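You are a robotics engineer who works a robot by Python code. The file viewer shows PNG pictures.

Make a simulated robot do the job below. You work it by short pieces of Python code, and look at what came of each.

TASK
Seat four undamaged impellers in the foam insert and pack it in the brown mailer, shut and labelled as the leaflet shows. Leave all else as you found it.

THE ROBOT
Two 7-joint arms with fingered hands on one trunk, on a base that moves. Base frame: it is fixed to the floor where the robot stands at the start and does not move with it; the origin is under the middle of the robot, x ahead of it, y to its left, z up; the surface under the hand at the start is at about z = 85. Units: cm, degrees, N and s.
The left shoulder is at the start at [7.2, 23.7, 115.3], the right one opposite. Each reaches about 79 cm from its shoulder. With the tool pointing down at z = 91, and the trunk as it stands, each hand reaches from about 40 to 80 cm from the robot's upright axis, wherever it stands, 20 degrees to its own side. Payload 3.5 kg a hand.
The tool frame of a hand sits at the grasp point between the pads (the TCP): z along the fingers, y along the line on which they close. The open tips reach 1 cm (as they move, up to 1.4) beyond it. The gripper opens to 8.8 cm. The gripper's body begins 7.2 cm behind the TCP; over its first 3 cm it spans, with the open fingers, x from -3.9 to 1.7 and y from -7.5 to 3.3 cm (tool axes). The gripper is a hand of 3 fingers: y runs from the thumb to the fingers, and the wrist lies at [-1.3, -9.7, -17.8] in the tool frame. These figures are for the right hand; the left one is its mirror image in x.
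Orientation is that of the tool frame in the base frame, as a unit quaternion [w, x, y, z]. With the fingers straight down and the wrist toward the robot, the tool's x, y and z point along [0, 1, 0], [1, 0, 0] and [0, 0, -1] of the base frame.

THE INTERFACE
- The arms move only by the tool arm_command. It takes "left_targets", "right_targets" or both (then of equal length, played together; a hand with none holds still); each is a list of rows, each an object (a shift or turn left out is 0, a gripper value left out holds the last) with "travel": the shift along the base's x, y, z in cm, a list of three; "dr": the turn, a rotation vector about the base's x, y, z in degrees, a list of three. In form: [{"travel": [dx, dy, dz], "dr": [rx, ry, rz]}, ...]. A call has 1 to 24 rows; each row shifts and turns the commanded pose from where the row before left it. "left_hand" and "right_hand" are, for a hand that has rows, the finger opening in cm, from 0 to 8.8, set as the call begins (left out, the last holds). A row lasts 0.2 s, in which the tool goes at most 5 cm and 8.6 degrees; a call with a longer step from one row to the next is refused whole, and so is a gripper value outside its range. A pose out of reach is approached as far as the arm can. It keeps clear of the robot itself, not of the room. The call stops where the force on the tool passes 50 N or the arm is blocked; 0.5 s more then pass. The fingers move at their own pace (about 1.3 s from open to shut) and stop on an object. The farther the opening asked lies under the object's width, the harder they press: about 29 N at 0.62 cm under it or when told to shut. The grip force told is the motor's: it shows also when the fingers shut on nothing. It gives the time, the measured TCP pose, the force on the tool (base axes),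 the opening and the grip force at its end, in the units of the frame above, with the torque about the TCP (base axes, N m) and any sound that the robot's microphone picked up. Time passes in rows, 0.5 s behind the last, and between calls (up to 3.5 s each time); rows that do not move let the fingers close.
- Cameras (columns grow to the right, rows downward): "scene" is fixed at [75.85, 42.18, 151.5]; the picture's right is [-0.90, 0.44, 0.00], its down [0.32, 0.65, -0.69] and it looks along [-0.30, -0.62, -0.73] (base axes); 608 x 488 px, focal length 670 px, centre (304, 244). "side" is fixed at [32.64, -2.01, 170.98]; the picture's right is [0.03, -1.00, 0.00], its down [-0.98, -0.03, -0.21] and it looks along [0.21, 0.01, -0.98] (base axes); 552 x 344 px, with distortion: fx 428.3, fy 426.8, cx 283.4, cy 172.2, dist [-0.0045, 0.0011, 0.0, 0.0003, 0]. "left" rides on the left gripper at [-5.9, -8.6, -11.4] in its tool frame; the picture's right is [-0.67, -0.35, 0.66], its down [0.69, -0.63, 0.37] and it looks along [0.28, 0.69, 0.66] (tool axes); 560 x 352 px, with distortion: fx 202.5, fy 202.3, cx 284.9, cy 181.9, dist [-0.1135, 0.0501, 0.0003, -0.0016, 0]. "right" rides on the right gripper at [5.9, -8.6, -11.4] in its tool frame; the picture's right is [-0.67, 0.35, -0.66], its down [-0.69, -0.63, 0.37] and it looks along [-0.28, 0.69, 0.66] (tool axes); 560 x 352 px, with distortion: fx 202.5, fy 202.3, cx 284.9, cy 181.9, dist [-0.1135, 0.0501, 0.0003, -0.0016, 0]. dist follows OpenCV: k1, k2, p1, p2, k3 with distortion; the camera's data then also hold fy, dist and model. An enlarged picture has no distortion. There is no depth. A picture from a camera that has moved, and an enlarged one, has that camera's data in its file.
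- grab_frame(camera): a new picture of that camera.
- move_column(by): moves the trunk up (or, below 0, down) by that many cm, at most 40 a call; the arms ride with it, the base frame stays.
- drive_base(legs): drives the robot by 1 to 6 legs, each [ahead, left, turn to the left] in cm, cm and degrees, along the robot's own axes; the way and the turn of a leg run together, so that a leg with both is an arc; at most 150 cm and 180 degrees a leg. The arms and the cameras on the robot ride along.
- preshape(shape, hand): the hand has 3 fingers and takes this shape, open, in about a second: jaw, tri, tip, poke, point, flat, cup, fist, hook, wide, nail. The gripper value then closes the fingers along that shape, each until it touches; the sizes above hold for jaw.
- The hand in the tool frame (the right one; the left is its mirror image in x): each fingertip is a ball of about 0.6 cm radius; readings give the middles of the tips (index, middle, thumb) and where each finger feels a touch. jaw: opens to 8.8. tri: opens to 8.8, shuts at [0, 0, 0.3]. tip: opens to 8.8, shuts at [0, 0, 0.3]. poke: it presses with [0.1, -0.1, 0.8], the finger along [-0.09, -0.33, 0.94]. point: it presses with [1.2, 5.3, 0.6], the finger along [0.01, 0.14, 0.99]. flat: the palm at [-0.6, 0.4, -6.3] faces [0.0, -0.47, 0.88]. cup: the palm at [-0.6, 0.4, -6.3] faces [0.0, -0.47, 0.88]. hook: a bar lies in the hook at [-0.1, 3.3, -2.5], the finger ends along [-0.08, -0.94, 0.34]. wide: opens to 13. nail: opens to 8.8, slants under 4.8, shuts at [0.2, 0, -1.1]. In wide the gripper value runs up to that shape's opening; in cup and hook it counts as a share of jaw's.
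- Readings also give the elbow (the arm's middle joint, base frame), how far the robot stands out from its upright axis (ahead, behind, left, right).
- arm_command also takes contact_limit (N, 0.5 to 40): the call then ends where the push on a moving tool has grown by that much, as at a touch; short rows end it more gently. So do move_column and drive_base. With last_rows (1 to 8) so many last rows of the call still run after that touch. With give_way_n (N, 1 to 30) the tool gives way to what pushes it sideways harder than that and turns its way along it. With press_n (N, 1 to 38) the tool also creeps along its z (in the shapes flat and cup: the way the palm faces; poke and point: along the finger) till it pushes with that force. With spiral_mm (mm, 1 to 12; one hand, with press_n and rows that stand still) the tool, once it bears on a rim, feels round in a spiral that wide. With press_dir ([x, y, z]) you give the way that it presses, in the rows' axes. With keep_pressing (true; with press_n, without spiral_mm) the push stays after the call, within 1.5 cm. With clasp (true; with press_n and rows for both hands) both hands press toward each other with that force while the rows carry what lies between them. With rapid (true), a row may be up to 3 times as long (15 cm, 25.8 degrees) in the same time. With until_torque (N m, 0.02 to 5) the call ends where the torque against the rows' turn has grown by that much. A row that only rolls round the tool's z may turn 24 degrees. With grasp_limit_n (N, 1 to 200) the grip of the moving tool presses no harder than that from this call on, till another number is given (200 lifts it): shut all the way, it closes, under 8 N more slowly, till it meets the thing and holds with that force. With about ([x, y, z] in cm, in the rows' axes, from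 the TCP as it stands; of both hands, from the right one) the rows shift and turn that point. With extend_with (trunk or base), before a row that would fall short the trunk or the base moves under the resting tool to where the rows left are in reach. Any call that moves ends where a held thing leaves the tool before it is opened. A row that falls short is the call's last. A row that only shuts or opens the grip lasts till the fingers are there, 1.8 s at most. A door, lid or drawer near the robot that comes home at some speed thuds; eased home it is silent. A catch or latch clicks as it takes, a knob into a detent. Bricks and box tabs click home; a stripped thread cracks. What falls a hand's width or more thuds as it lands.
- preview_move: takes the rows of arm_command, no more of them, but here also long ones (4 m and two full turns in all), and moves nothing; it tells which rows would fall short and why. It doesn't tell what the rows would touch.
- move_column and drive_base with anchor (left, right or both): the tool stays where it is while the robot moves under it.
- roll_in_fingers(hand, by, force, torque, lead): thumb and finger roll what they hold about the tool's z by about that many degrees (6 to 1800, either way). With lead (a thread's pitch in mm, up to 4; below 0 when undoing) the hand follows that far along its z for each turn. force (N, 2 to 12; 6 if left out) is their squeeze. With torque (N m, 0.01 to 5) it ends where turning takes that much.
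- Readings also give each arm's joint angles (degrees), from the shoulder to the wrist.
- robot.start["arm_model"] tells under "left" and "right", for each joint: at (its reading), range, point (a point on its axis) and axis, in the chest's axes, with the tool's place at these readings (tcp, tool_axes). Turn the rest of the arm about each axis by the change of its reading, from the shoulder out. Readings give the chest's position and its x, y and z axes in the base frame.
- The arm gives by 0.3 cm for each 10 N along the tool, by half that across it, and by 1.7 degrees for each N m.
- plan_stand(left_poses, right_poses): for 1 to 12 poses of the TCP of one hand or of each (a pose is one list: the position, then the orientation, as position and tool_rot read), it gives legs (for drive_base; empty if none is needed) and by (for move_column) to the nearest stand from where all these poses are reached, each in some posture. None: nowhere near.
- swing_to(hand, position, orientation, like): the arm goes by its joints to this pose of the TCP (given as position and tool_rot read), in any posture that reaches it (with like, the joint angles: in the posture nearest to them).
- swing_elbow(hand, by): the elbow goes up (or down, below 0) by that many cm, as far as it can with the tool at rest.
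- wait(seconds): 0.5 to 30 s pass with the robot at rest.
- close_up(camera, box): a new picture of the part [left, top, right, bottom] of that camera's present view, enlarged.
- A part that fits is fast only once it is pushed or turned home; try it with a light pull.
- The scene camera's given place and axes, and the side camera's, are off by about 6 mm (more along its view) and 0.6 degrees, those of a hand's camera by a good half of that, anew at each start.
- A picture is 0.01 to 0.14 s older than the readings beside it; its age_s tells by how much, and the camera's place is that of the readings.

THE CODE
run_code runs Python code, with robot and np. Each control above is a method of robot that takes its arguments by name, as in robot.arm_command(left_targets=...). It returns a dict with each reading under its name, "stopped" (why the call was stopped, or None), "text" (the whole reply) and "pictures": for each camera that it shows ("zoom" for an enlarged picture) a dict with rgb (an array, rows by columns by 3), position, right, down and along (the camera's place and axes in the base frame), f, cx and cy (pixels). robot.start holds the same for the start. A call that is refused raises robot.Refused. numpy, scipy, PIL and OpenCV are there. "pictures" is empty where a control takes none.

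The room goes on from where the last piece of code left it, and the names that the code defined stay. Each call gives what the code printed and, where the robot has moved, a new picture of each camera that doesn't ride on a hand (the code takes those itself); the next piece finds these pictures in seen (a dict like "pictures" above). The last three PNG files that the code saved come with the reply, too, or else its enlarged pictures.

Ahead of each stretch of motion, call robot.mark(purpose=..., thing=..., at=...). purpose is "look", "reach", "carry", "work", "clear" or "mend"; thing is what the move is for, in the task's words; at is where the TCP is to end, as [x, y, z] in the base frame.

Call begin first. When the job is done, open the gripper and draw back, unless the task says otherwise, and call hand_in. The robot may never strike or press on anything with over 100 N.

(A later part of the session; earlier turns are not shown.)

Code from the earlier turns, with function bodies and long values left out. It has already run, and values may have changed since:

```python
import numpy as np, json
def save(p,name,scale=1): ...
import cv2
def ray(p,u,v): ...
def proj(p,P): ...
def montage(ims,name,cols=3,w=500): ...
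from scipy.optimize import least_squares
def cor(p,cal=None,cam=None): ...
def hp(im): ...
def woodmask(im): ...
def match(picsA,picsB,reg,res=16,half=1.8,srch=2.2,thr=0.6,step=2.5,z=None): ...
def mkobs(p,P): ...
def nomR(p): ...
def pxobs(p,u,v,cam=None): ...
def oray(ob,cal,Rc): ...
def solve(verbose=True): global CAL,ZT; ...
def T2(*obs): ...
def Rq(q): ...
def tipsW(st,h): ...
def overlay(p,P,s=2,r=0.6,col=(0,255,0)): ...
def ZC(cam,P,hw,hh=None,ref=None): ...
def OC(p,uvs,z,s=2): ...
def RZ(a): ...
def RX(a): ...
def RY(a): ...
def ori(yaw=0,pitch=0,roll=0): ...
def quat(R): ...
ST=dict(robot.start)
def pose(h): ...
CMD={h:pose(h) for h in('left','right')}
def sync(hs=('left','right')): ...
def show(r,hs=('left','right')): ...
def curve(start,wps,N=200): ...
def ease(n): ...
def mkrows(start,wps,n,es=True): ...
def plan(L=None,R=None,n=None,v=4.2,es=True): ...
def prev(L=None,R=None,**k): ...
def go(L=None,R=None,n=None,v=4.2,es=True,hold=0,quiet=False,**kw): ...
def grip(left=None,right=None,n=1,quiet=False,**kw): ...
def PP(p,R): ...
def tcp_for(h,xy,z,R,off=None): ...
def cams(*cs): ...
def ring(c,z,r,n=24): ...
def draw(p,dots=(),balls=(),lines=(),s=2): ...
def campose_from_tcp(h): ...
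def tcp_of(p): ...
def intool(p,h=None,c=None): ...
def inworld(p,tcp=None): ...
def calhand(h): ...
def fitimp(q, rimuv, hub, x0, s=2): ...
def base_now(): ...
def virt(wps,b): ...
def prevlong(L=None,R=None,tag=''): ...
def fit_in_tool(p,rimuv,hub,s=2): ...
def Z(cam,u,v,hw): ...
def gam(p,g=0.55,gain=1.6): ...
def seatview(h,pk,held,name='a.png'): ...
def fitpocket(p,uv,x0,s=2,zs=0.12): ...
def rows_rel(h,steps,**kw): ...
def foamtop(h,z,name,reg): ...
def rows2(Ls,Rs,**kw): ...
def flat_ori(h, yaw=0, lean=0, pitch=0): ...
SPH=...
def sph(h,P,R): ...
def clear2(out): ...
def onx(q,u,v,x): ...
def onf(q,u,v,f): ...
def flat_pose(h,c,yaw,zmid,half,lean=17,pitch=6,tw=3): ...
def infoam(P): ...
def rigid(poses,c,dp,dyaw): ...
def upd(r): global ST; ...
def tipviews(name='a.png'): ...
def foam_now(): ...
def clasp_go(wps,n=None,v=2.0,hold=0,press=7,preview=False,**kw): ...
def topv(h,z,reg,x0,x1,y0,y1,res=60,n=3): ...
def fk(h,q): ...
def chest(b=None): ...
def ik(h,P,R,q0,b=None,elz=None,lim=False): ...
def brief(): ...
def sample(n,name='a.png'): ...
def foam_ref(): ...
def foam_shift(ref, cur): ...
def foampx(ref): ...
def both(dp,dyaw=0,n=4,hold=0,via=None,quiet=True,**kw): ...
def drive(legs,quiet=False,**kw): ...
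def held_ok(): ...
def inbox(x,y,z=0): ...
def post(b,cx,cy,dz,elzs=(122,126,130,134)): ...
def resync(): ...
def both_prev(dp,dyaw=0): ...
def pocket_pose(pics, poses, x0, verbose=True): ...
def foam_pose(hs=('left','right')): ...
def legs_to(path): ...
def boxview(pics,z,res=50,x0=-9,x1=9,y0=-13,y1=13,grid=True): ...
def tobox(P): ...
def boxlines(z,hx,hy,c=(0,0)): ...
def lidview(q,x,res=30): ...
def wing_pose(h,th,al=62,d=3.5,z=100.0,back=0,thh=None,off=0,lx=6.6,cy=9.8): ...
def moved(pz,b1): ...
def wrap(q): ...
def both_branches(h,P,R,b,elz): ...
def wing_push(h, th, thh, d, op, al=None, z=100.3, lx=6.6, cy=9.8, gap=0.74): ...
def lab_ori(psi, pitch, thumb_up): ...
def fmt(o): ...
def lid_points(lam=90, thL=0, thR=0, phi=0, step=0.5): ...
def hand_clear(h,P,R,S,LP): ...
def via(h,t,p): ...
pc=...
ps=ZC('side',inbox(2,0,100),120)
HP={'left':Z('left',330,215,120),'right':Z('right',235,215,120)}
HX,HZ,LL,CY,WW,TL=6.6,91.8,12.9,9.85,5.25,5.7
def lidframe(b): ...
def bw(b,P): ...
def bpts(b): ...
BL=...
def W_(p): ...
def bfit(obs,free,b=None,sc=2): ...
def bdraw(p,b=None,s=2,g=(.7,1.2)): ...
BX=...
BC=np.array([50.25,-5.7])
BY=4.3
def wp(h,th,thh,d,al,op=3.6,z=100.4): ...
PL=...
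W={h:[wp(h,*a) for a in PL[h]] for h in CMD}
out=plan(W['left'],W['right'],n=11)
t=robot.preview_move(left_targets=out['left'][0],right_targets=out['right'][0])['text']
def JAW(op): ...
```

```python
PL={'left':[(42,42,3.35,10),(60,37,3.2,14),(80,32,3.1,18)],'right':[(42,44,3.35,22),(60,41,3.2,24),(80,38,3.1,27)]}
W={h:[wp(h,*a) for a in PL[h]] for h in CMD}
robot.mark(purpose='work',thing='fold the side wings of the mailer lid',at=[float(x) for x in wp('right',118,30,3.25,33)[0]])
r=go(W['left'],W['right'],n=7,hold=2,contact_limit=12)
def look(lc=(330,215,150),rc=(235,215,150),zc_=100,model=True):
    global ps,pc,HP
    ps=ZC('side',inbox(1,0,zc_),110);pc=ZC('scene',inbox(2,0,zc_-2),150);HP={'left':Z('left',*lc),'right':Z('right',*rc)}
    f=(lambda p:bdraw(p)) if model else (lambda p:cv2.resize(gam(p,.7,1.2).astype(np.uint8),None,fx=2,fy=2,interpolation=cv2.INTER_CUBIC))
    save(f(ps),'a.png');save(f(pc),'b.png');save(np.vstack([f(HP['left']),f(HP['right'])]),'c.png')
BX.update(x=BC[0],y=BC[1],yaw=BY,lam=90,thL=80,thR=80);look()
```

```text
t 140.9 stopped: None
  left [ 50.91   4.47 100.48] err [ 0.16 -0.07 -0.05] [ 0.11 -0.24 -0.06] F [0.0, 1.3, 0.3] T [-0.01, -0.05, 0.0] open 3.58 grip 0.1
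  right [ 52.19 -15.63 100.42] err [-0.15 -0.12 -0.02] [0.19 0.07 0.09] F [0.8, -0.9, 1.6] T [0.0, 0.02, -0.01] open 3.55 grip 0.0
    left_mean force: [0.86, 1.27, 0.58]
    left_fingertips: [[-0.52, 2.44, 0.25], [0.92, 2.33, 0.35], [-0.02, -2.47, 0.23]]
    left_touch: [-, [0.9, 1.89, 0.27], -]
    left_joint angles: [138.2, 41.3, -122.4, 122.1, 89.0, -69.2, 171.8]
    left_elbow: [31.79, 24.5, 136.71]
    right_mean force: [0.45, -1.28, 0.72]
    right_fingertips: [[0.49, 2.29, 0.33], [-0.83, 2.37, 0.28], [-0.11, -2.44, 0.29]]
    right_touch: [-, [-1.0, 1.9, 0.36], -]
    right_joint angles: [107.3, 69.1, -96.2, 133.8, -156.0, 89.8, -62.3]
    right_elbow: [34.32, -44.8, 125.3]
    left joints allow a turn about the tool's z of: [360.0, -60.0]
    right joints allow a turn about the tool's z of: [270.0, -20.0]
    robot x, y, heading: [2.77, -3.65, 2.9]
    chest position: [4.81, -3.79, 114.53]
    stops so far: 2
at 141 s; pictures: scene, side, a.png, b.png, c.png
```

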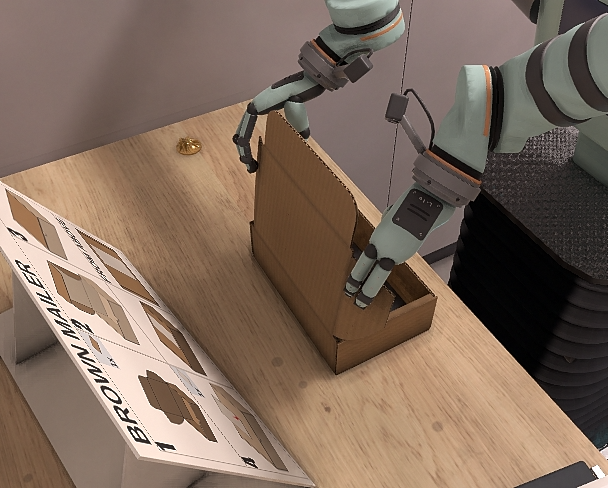

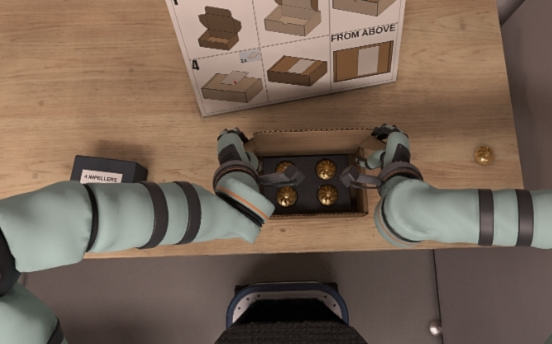

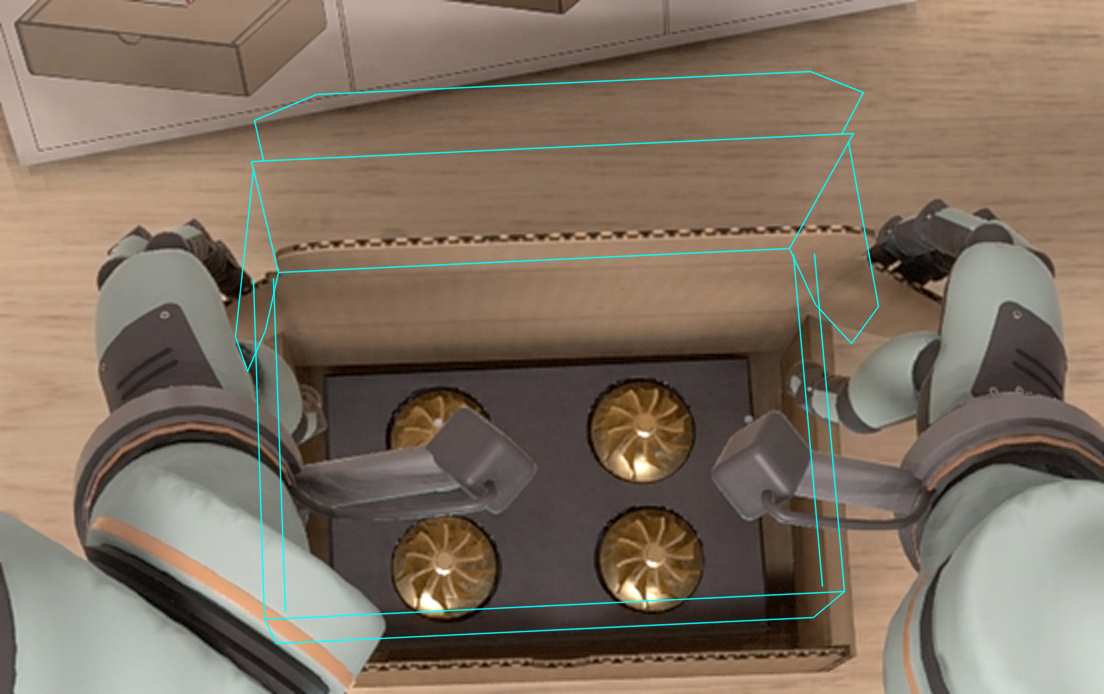

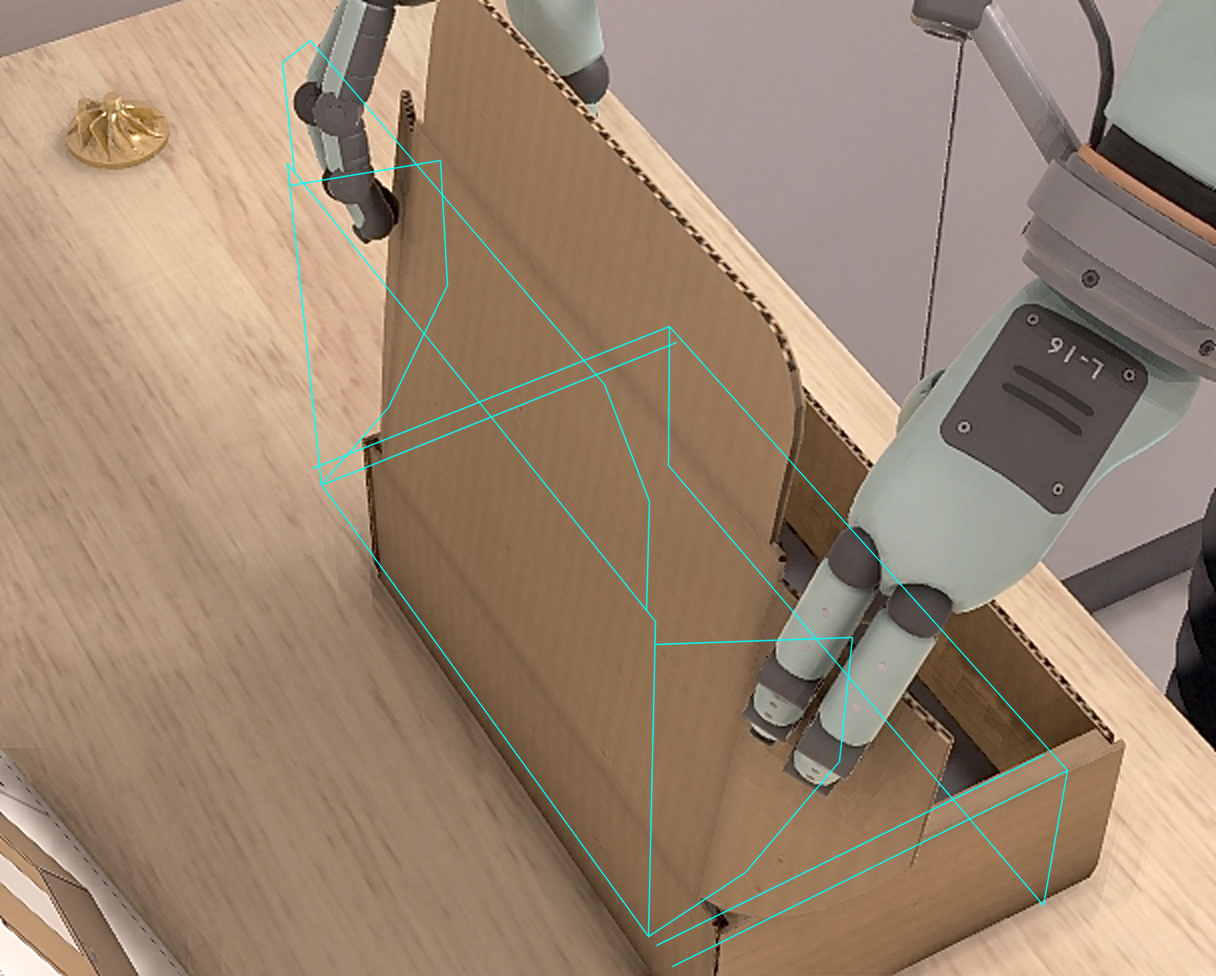

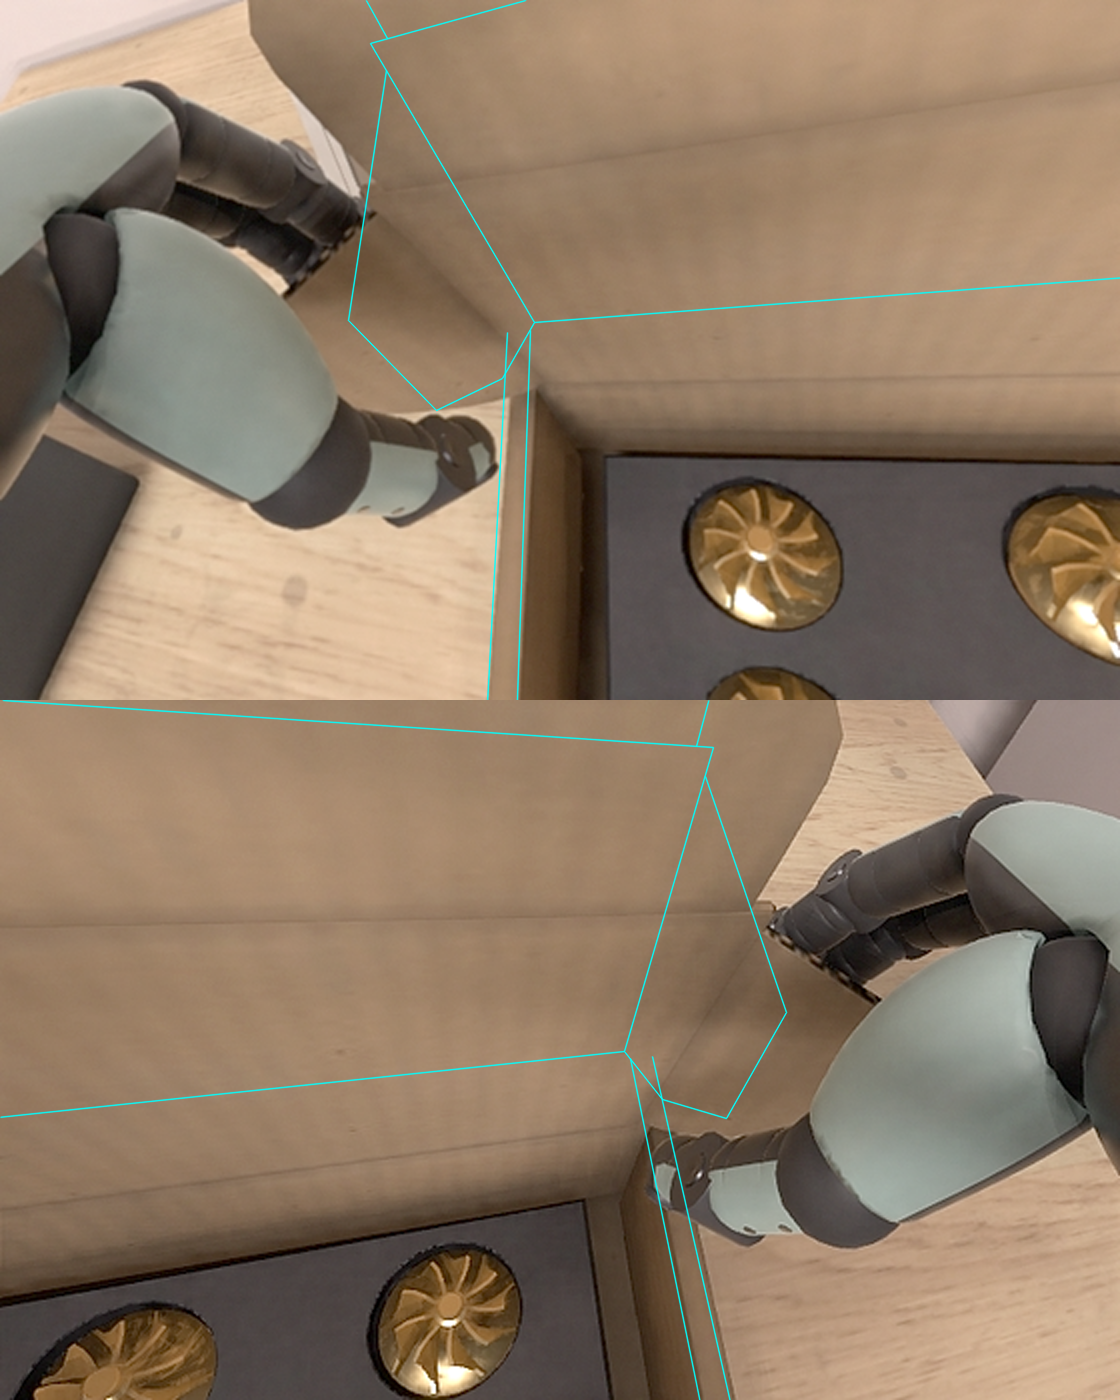

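```python
BX=bfit([(ps,dict(FR=(848,648),lidL=(268,273),BR=(830,316))),(pc,dict(FL=(1120,742),BR=(366,440),tipL=(952,742),lowL=(915,865),lidL=(778,548),tipR=(405,92))),(HP['left'],dict(hingeL=(538,388),rootL=(375,212))),(HP['right'],dict(lidR=(772,203),rootR=(768,228)))],['x','y','yaw','lam','thL','thR'],{**BX,'x':48,'lam':81,'thL':28,'thR':28})
save(bdraw(ps),'a.png');save(bdraw(pc),'b.png');save(np.vstack([bdraw(HP['left']),bdraw(HP['right'])]),'c.png')
```

```text
{'x': 48.13, 'y': -6.05, 'yaw': 3.26, 'lam': 81.4, 'thL': 26.61, 'thR': 24.87, 'phi': 0} [0.22 0.18 0.23 0.01 0.27 0.13 0.12 0.31 0.1  0.39 0.08 0.21 0.15]
at 141 s; pictures: a.png, b.png, c.png
```

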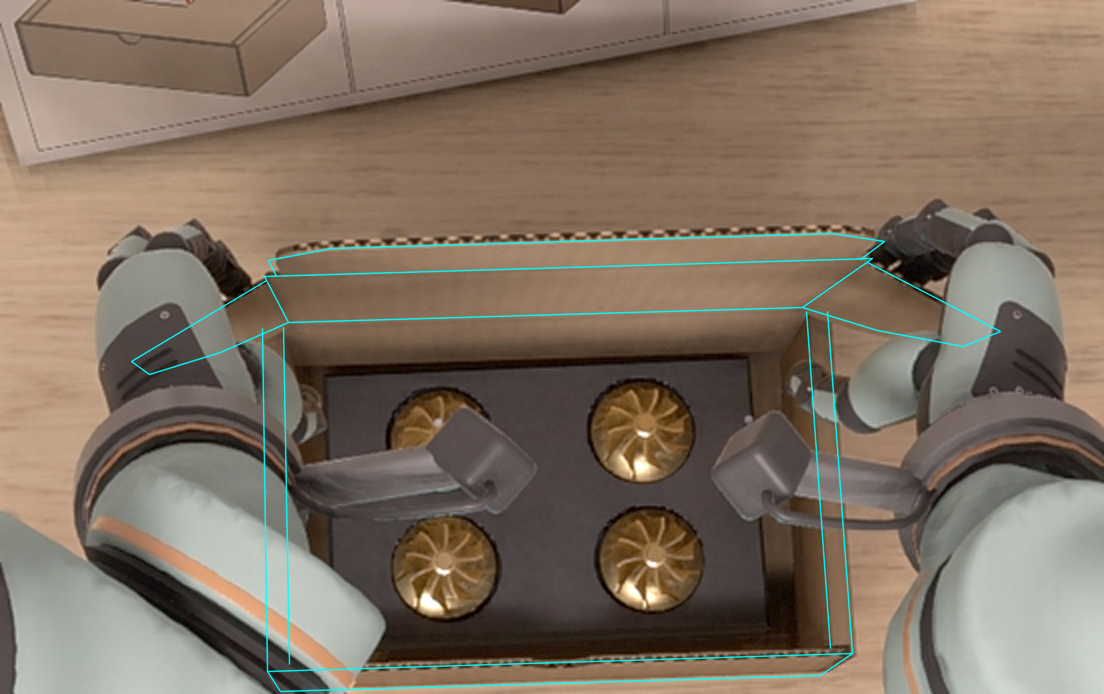

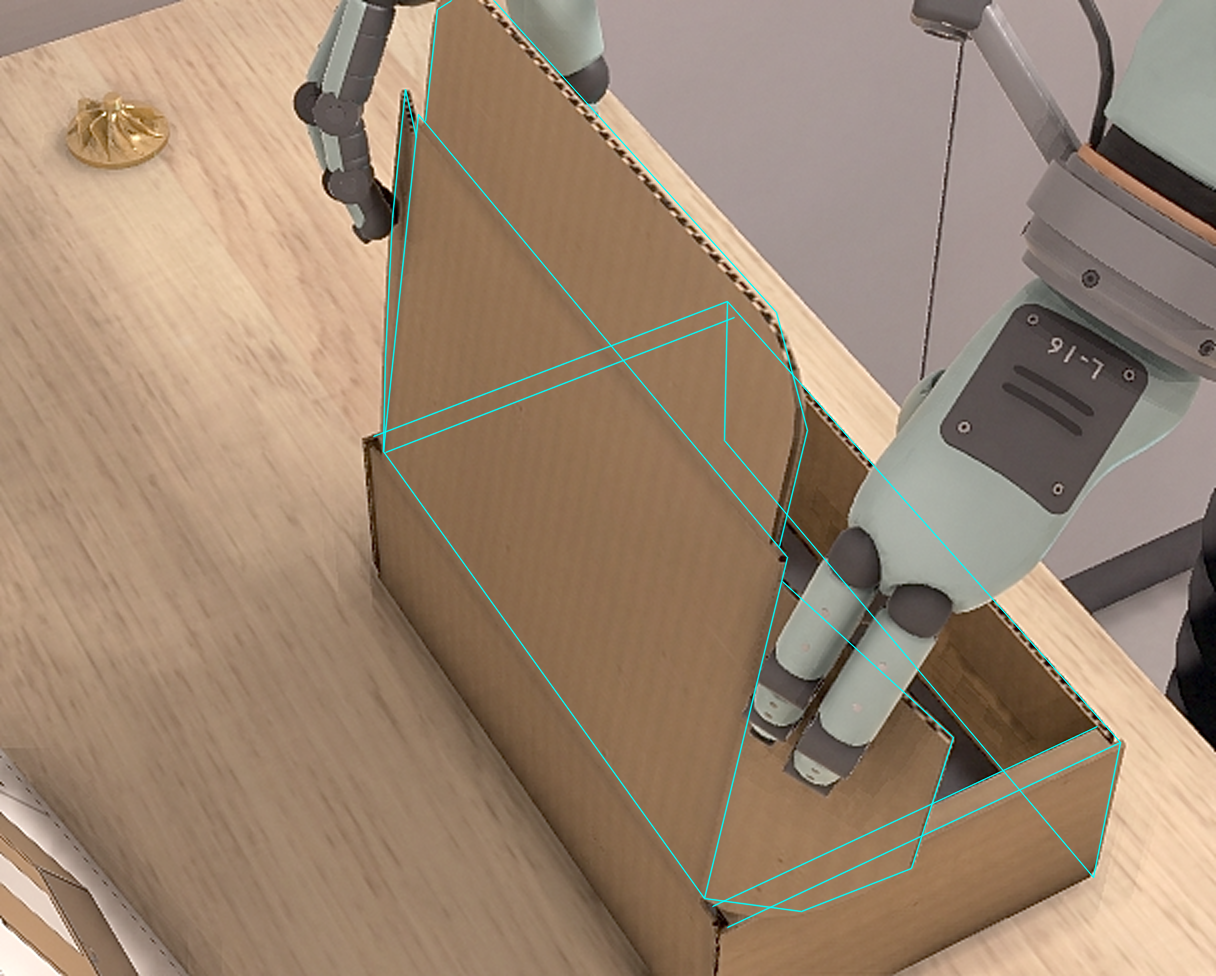

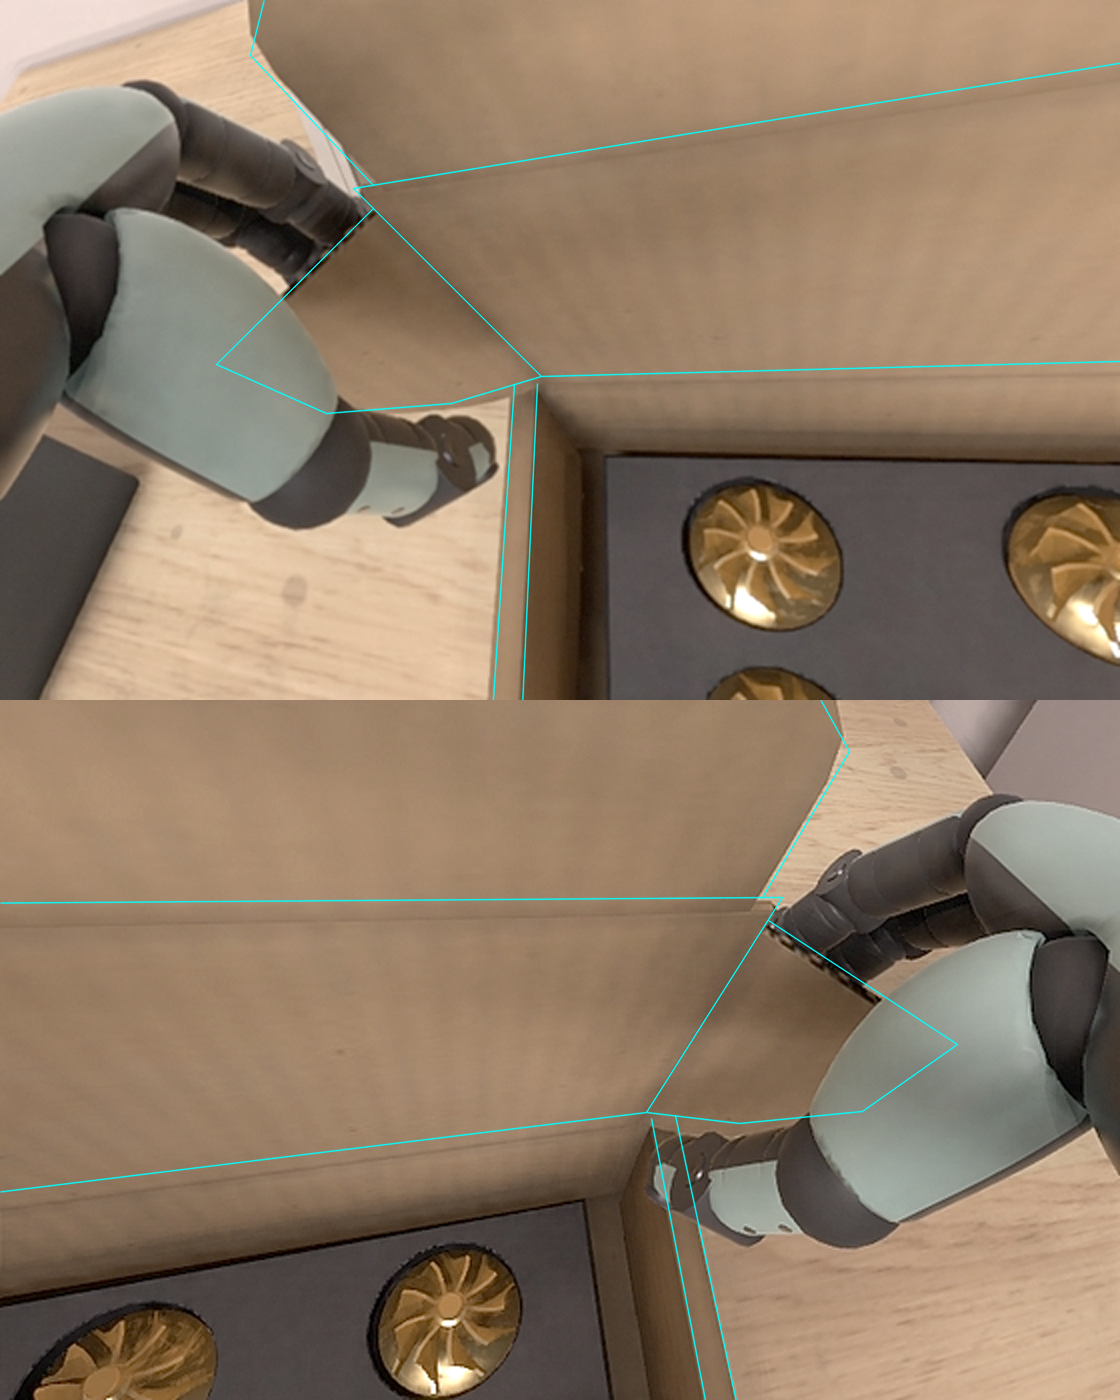

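```python
BC=np.array([48.13,-6.05]);BY=3.3;ex=RZ(BY).apply([1,0,0]);ey=RZ(BY).apply([0,1,0])
def wpin(h,th,thh,al,dx=0,d=3.6,lx=6.5,z=100.3):
    P,R=wing_pose(h,th,al,d,z,thh=thh,lx=lx,cy=9.85);return P+dx*ex+dx*0.12*ey,R
def wp2(h,th,thh,d,al,op,dx):
    P,R=wing_push(h,th,thh,d,op,al=al,z=100.4,lx=6.5,cy=9.85,gap=0.58);return P+dx*ex+dx*0.12*ey,R
DX=2.4
for aL,thL in((8,50),(4,50),(4,46),(0,50)):
    S0={'left':[wpin('left',22,22,aL,0,lx=6.3)],'right':[wpin('right',22,22,28,0,lx=6.3)]}
    S1={'left':[wpin('left',35,35,aL,DX*.6),wpin('left',thL,thL,aL,DX),wpin('left',63,thL,aL,DX),wpin('left',76,thL,aL,DX)],'right':[wpin('right',35,35,28,DX*.6),wpin('right',thL,thL,28,DX),wpin('right',63,54,28,DX),wpin('right',76,56,28,DX)]}
    S2={'left':[wp2('left',90,38,3.1,12,2.4,DX),wp2('left',104,29,3.1,20,2.4,DX),wp2('left',118,22,3.15,27,2.4,DX)],'right':[wp2('right',90,48,3.1,30,2.4,DX),wp2('right',104,40,3.1,32,2.4,DX),wp2('right',118,32,3.15,34,2.4,DX)]}
    A={h:S0[h]+S1[h]+S2[h] for h in CMD};prevlong(A['left'],A['right'],str((aL,thL)))
    print([round(float((np.linalg.norm(sph('left',*a)[0][:,None]-sph('right',*b)[0][None],axis=2)-SPH[:,3][:,None]-SPH[:,3][None]).min()),1) for a,b in zip(A['left'],A['right'])])
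```

```text
(8, 50) every row is in reach
[11.4, 7.8, 4.3, 2.5, 0.9, 0.5, 2.9, 5.6]
(4, 50) every row is in reach
[10.7, 7.2, 4.1, 2.4, 0.8, 0.5, 2.9, 5.6]
(4, 46) every row is in reach
[10.7, 7.2, 4.8, 2.2, 0.6, 0.5, 2.9, 5.6]
(0, 50) every row is in reach
[10.0, 6.8, 4.0, 2.3, 0.9, 0.5, 2.9, 5.6]
at 141 s; pictures: scene, side
```

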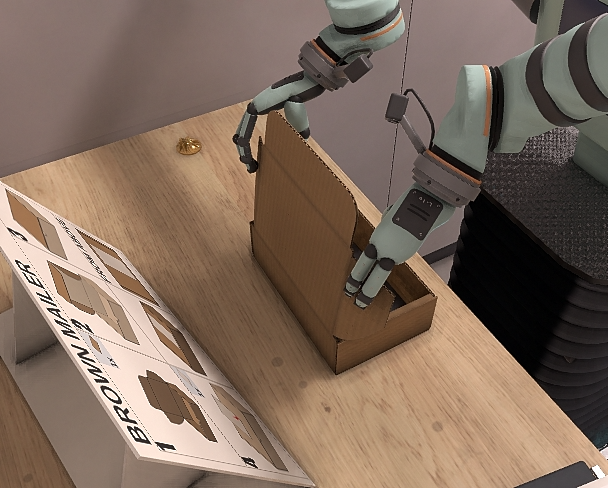

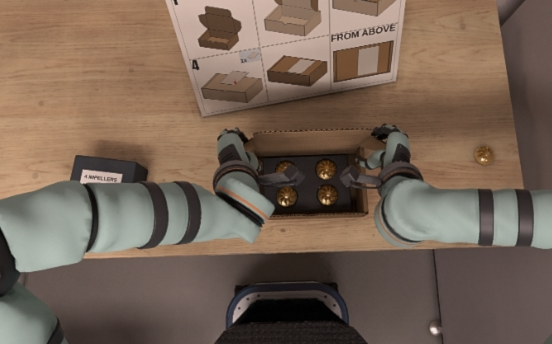

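```python
aL,aR=8,35
S0={'left':[wpin('left',22,22,aL,0,lx=6.3)],'right':[wpin('right',22,22,aR,0,lx=6.3)]}
S1={'left':[wpin('left',35,35,aL,DX*.6),wpin('left',50,50,aL,DX),wpin('left',63,50,aL,DX),wpin('left',76,50,aL,DX)],'right':[wpin('right',35,35,aR,DX*.6),wpin('right',50,50,aR,DX),wpin('right',63,52,aR,DX),wpin('right',76,52,aR,DX)]}
S2={'left':[wp2('left',90,38,3.1,12,2.4,DX),wp2('left',104,29,3.1,20,2.4,DX),wp2('left',118,22,3.15,27,2.4,DX)],'right':[wp2('right',90,44,3.1,aR,2.4,DX),wp2('right',104,38,3.1,aR,2.4,DX),wp2('right',118,32,3.15,aR,2.4,DX)]}
A={h:S0[h]+S1[h]+S2[h] for h in CMD};prevlong(A['left'],A['right'],'')
print([round(float((np.linalg.norm(sph('left',*a)[0][:,None]-sph('right',*b)[0][None],axis=2)-SPH[:,3][:,None]-SPH[:,3][None]).min()),1) for a,b in zip(A['left'],A['right'])])
robot.mark(purpose='mend',thing='side wings of the mailer lid, slipped from the fingertips',at=[float(x) for x in S0['right'][0][0]])
r=go(S0['left'],S0['right'],n=5,quiet=True,left_hand=2.6,right_hand=2.6);print(r['stopped'])
for h in CMD: print(h,[np.round(tobox(t),2) for t in tipsW(ST,h)],ST[h+'_wrist_force'],ST.get(h+'_touch'))
BX.update(lam=88,thL=22,thR=22);look()
```

```text
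every row is in reach
[12.9, 9.3, 5.7, 4.2, 2.9, 2.1, 3.8, 5.8]
None
left [array([  6.8 ,  13.26, 100.35]), array([  6.35,  14.61, 100.23]), array([  3.1 ,  12.3 , 100.36])] [0.5, -0.6, 0.7] None
right [array([  6.77, -13.53, 100.53]), array([  6.45, -14.69,  99.65]), array([  3.14, -12.7 , 100.31])] [-0.1, 0.7, -0.5] None
at 142 s; pictures: scene, side, a.png, b.png, c.png
```

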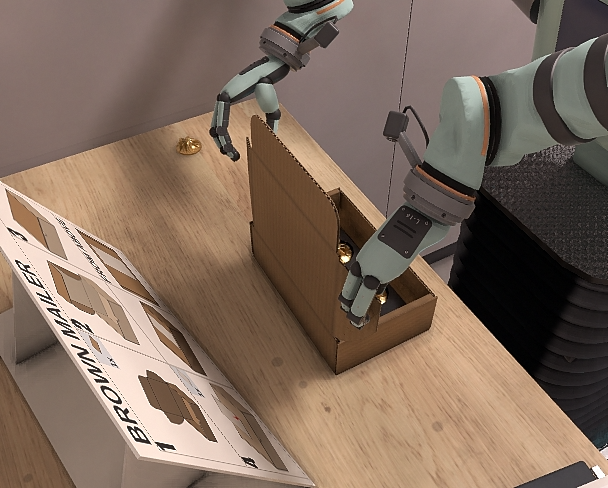

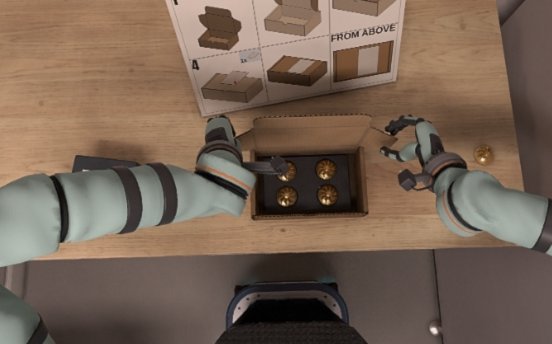

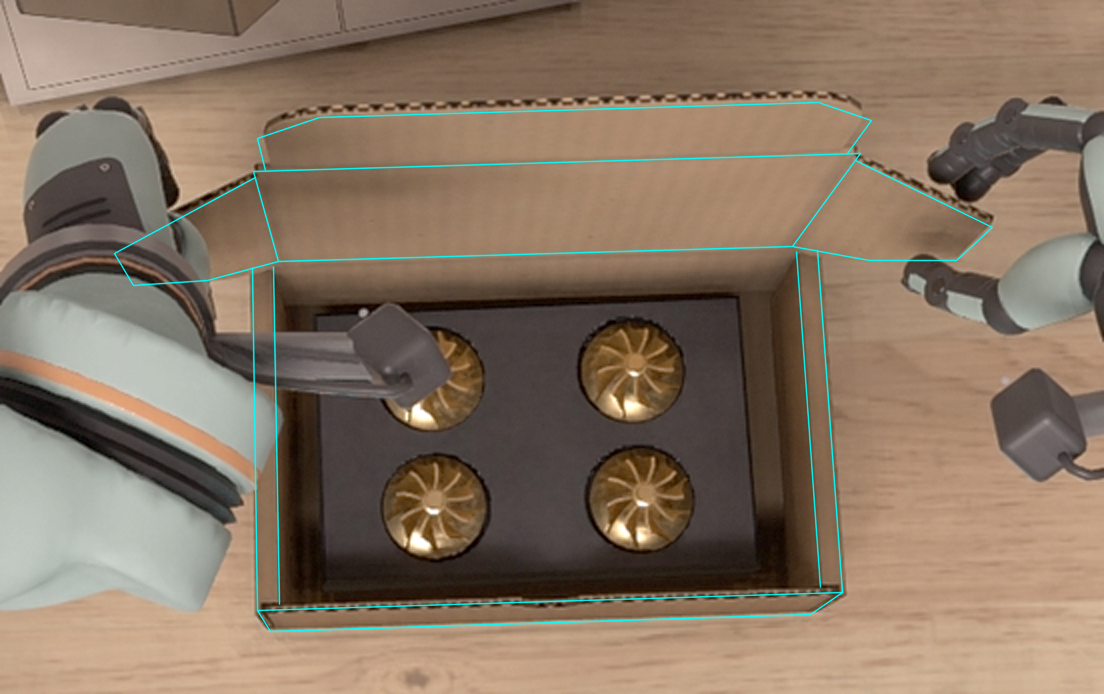

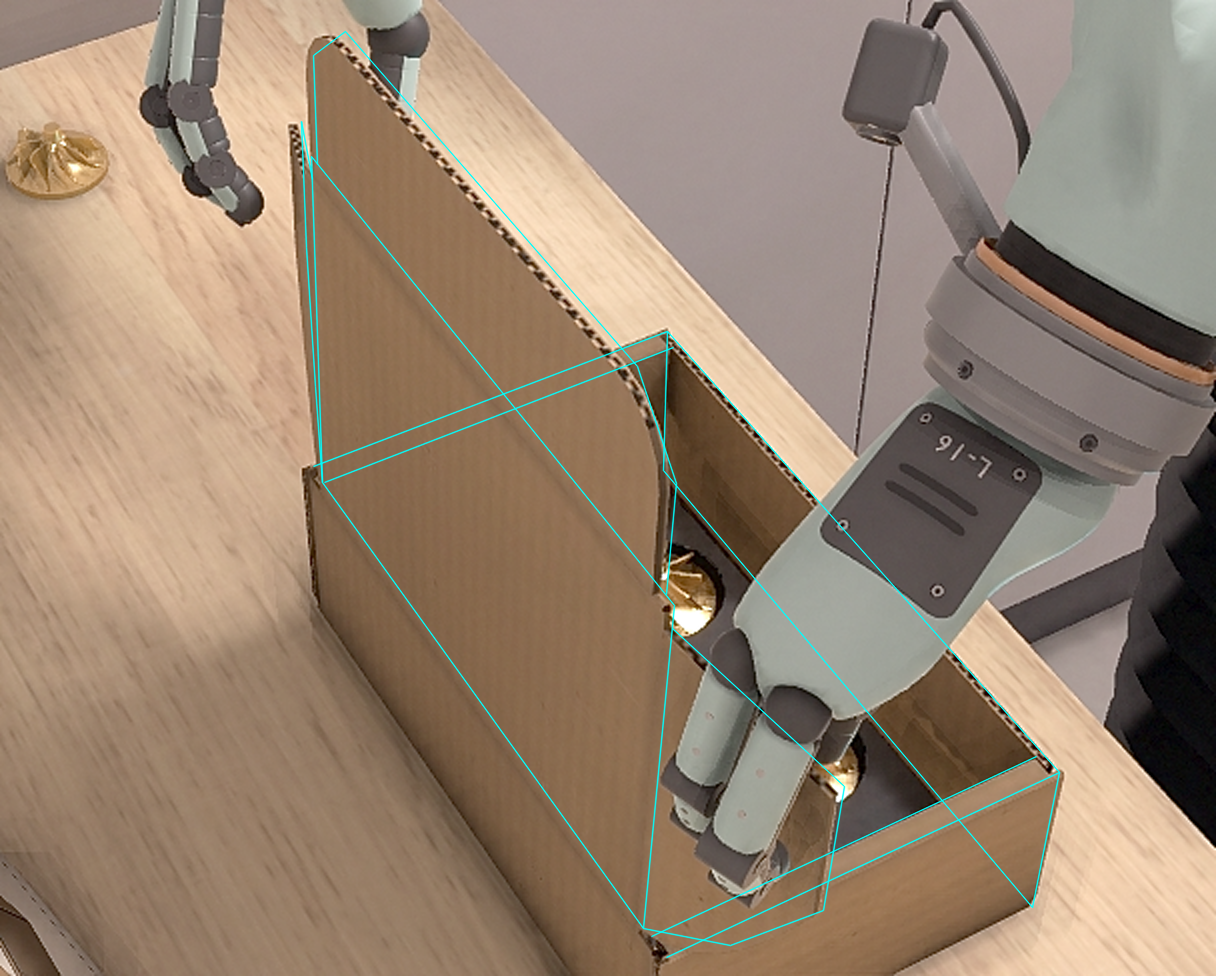

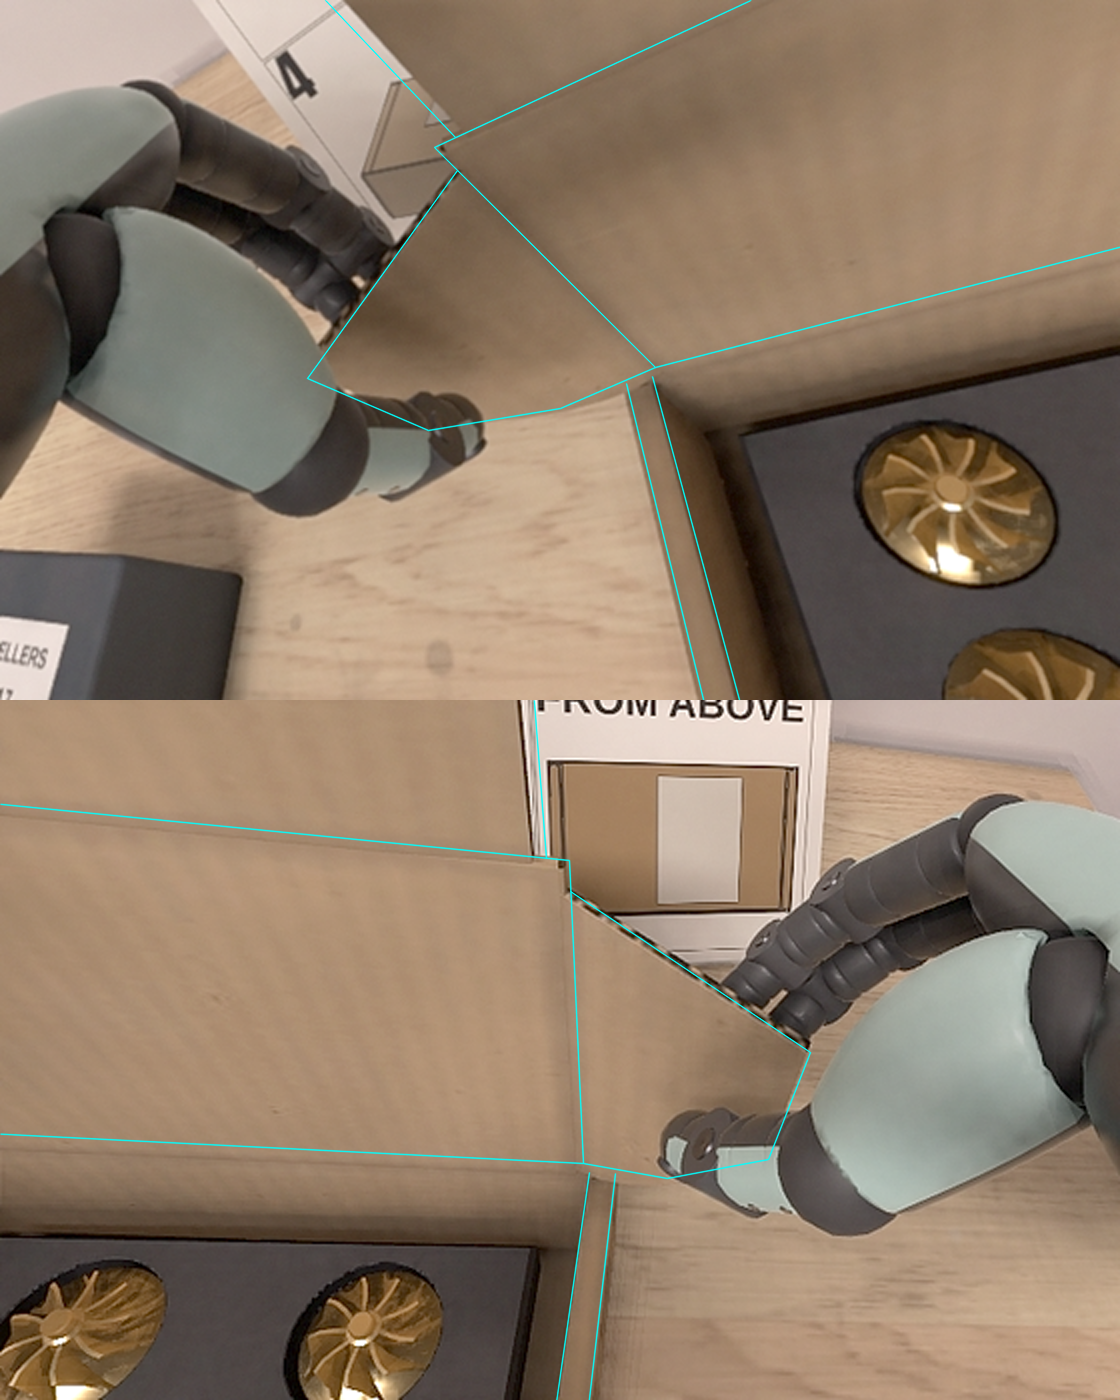

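```python
r=grip(0,0,grasp_limit_n=12,quiet=True);print(r['stopped'],[(ST[h+'_grip_force'],ST.get(h+'_touch')) for h in CMD])
out=plan(S1['left'],S1['right'],n=10);t=robot.preview_move(left_targets=out['left'][0],right_targets=out['right'][0])['text'];print(t[:150])
if t.startswith('every row'):
    robot.mark(purpose='work',thing='fold the side wings of the mailer lid',at=[float(x) for x in S2['right'][-1][0]])
    r=go(S1['left'],S1['right'],n=10,hold=2,contact_limit=16)
    BX.update(x=50.5,y=-5.65,lam=90,thL=76,thR=76);look()
```

```text
None [(12.4, [[-0.5, -0.11, 0.37], None, [-0.01, -0.38, 0.33]]), (12.0, [[0.51, 0.13, 0.25], [-1.02, 0.21, 0.43], [0.07, -0.2, 0.24]])]
every row is in reach
left fingertips at the last pose, as now bent (base frame): [[53.5, 5.1, 100.4], [52.7, 6.3, 100.3], [52.4, 4.5, 100.3]]
right f
t 147.2 stopped: None
  left [ 52.95   5.34 100.79] err [0.09 0.06 0.19] [ 0.03 -0.59  0.15] F [-1.5, 4.8, 5.4] T [0.02, -0.05, 0.08] open 0.02 grip 12.0
  right [ 53.77 -16.54 100.64] err [-0.23 -0.27  0.09] [ 0.38 -0.18 -0.19] F [-0.4, -4.0, 6.4] T [0.03, -0.01, -0.05] open 0.0 grip 12.2
    left_mean force: [-1.79, 6.96, 5.27]
    left_fingertips: [[-0.38, 0.45, 0.44], [0.94, 0.41, 0.21], [-0.11, -0.64, 0.19]]
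    left_touch: [[-0.44, 0.21, 0.46], -, [0.04, -0.37, 0.27]]
    left_joint angles: [139.4, 29.7, -125.8, 105.0, 116.6, -76.5, 165.8]
    left_elbow: [32.23, 18.18, 136.77]
    right_mean force: [-0.95, -4.33, 7.1]
    right_fingertips: [[0.41, 0.72, 0.3], [-0.96, 0.27, 0.17], [0.15, -0.53, 0.2]]
    right_touch: [[0.52, 0.45, 0.4], [-0.82, -0.07, 0.39], [-0.02, -0.16, 0.18]]
    right_joint angles: [107.4, 64.5, -100.0, 132.2, -164.9, 99.0, -46.0]
    right_elbow: [35.68, -42.89, 125.85]
    left joints allow a turn about the tool's z of: [110.0, -40.0]
    right joints allow a turn about the tool's z of: [280.0, 0.0]
    robot x, y, heading: [2.77, -3.65, 2.9]
    chest position: [4.31, -3.75, 115.22]
    stops so far: 2
at 147 s; pictures: scene, side, a.png, b.png, c.png
```

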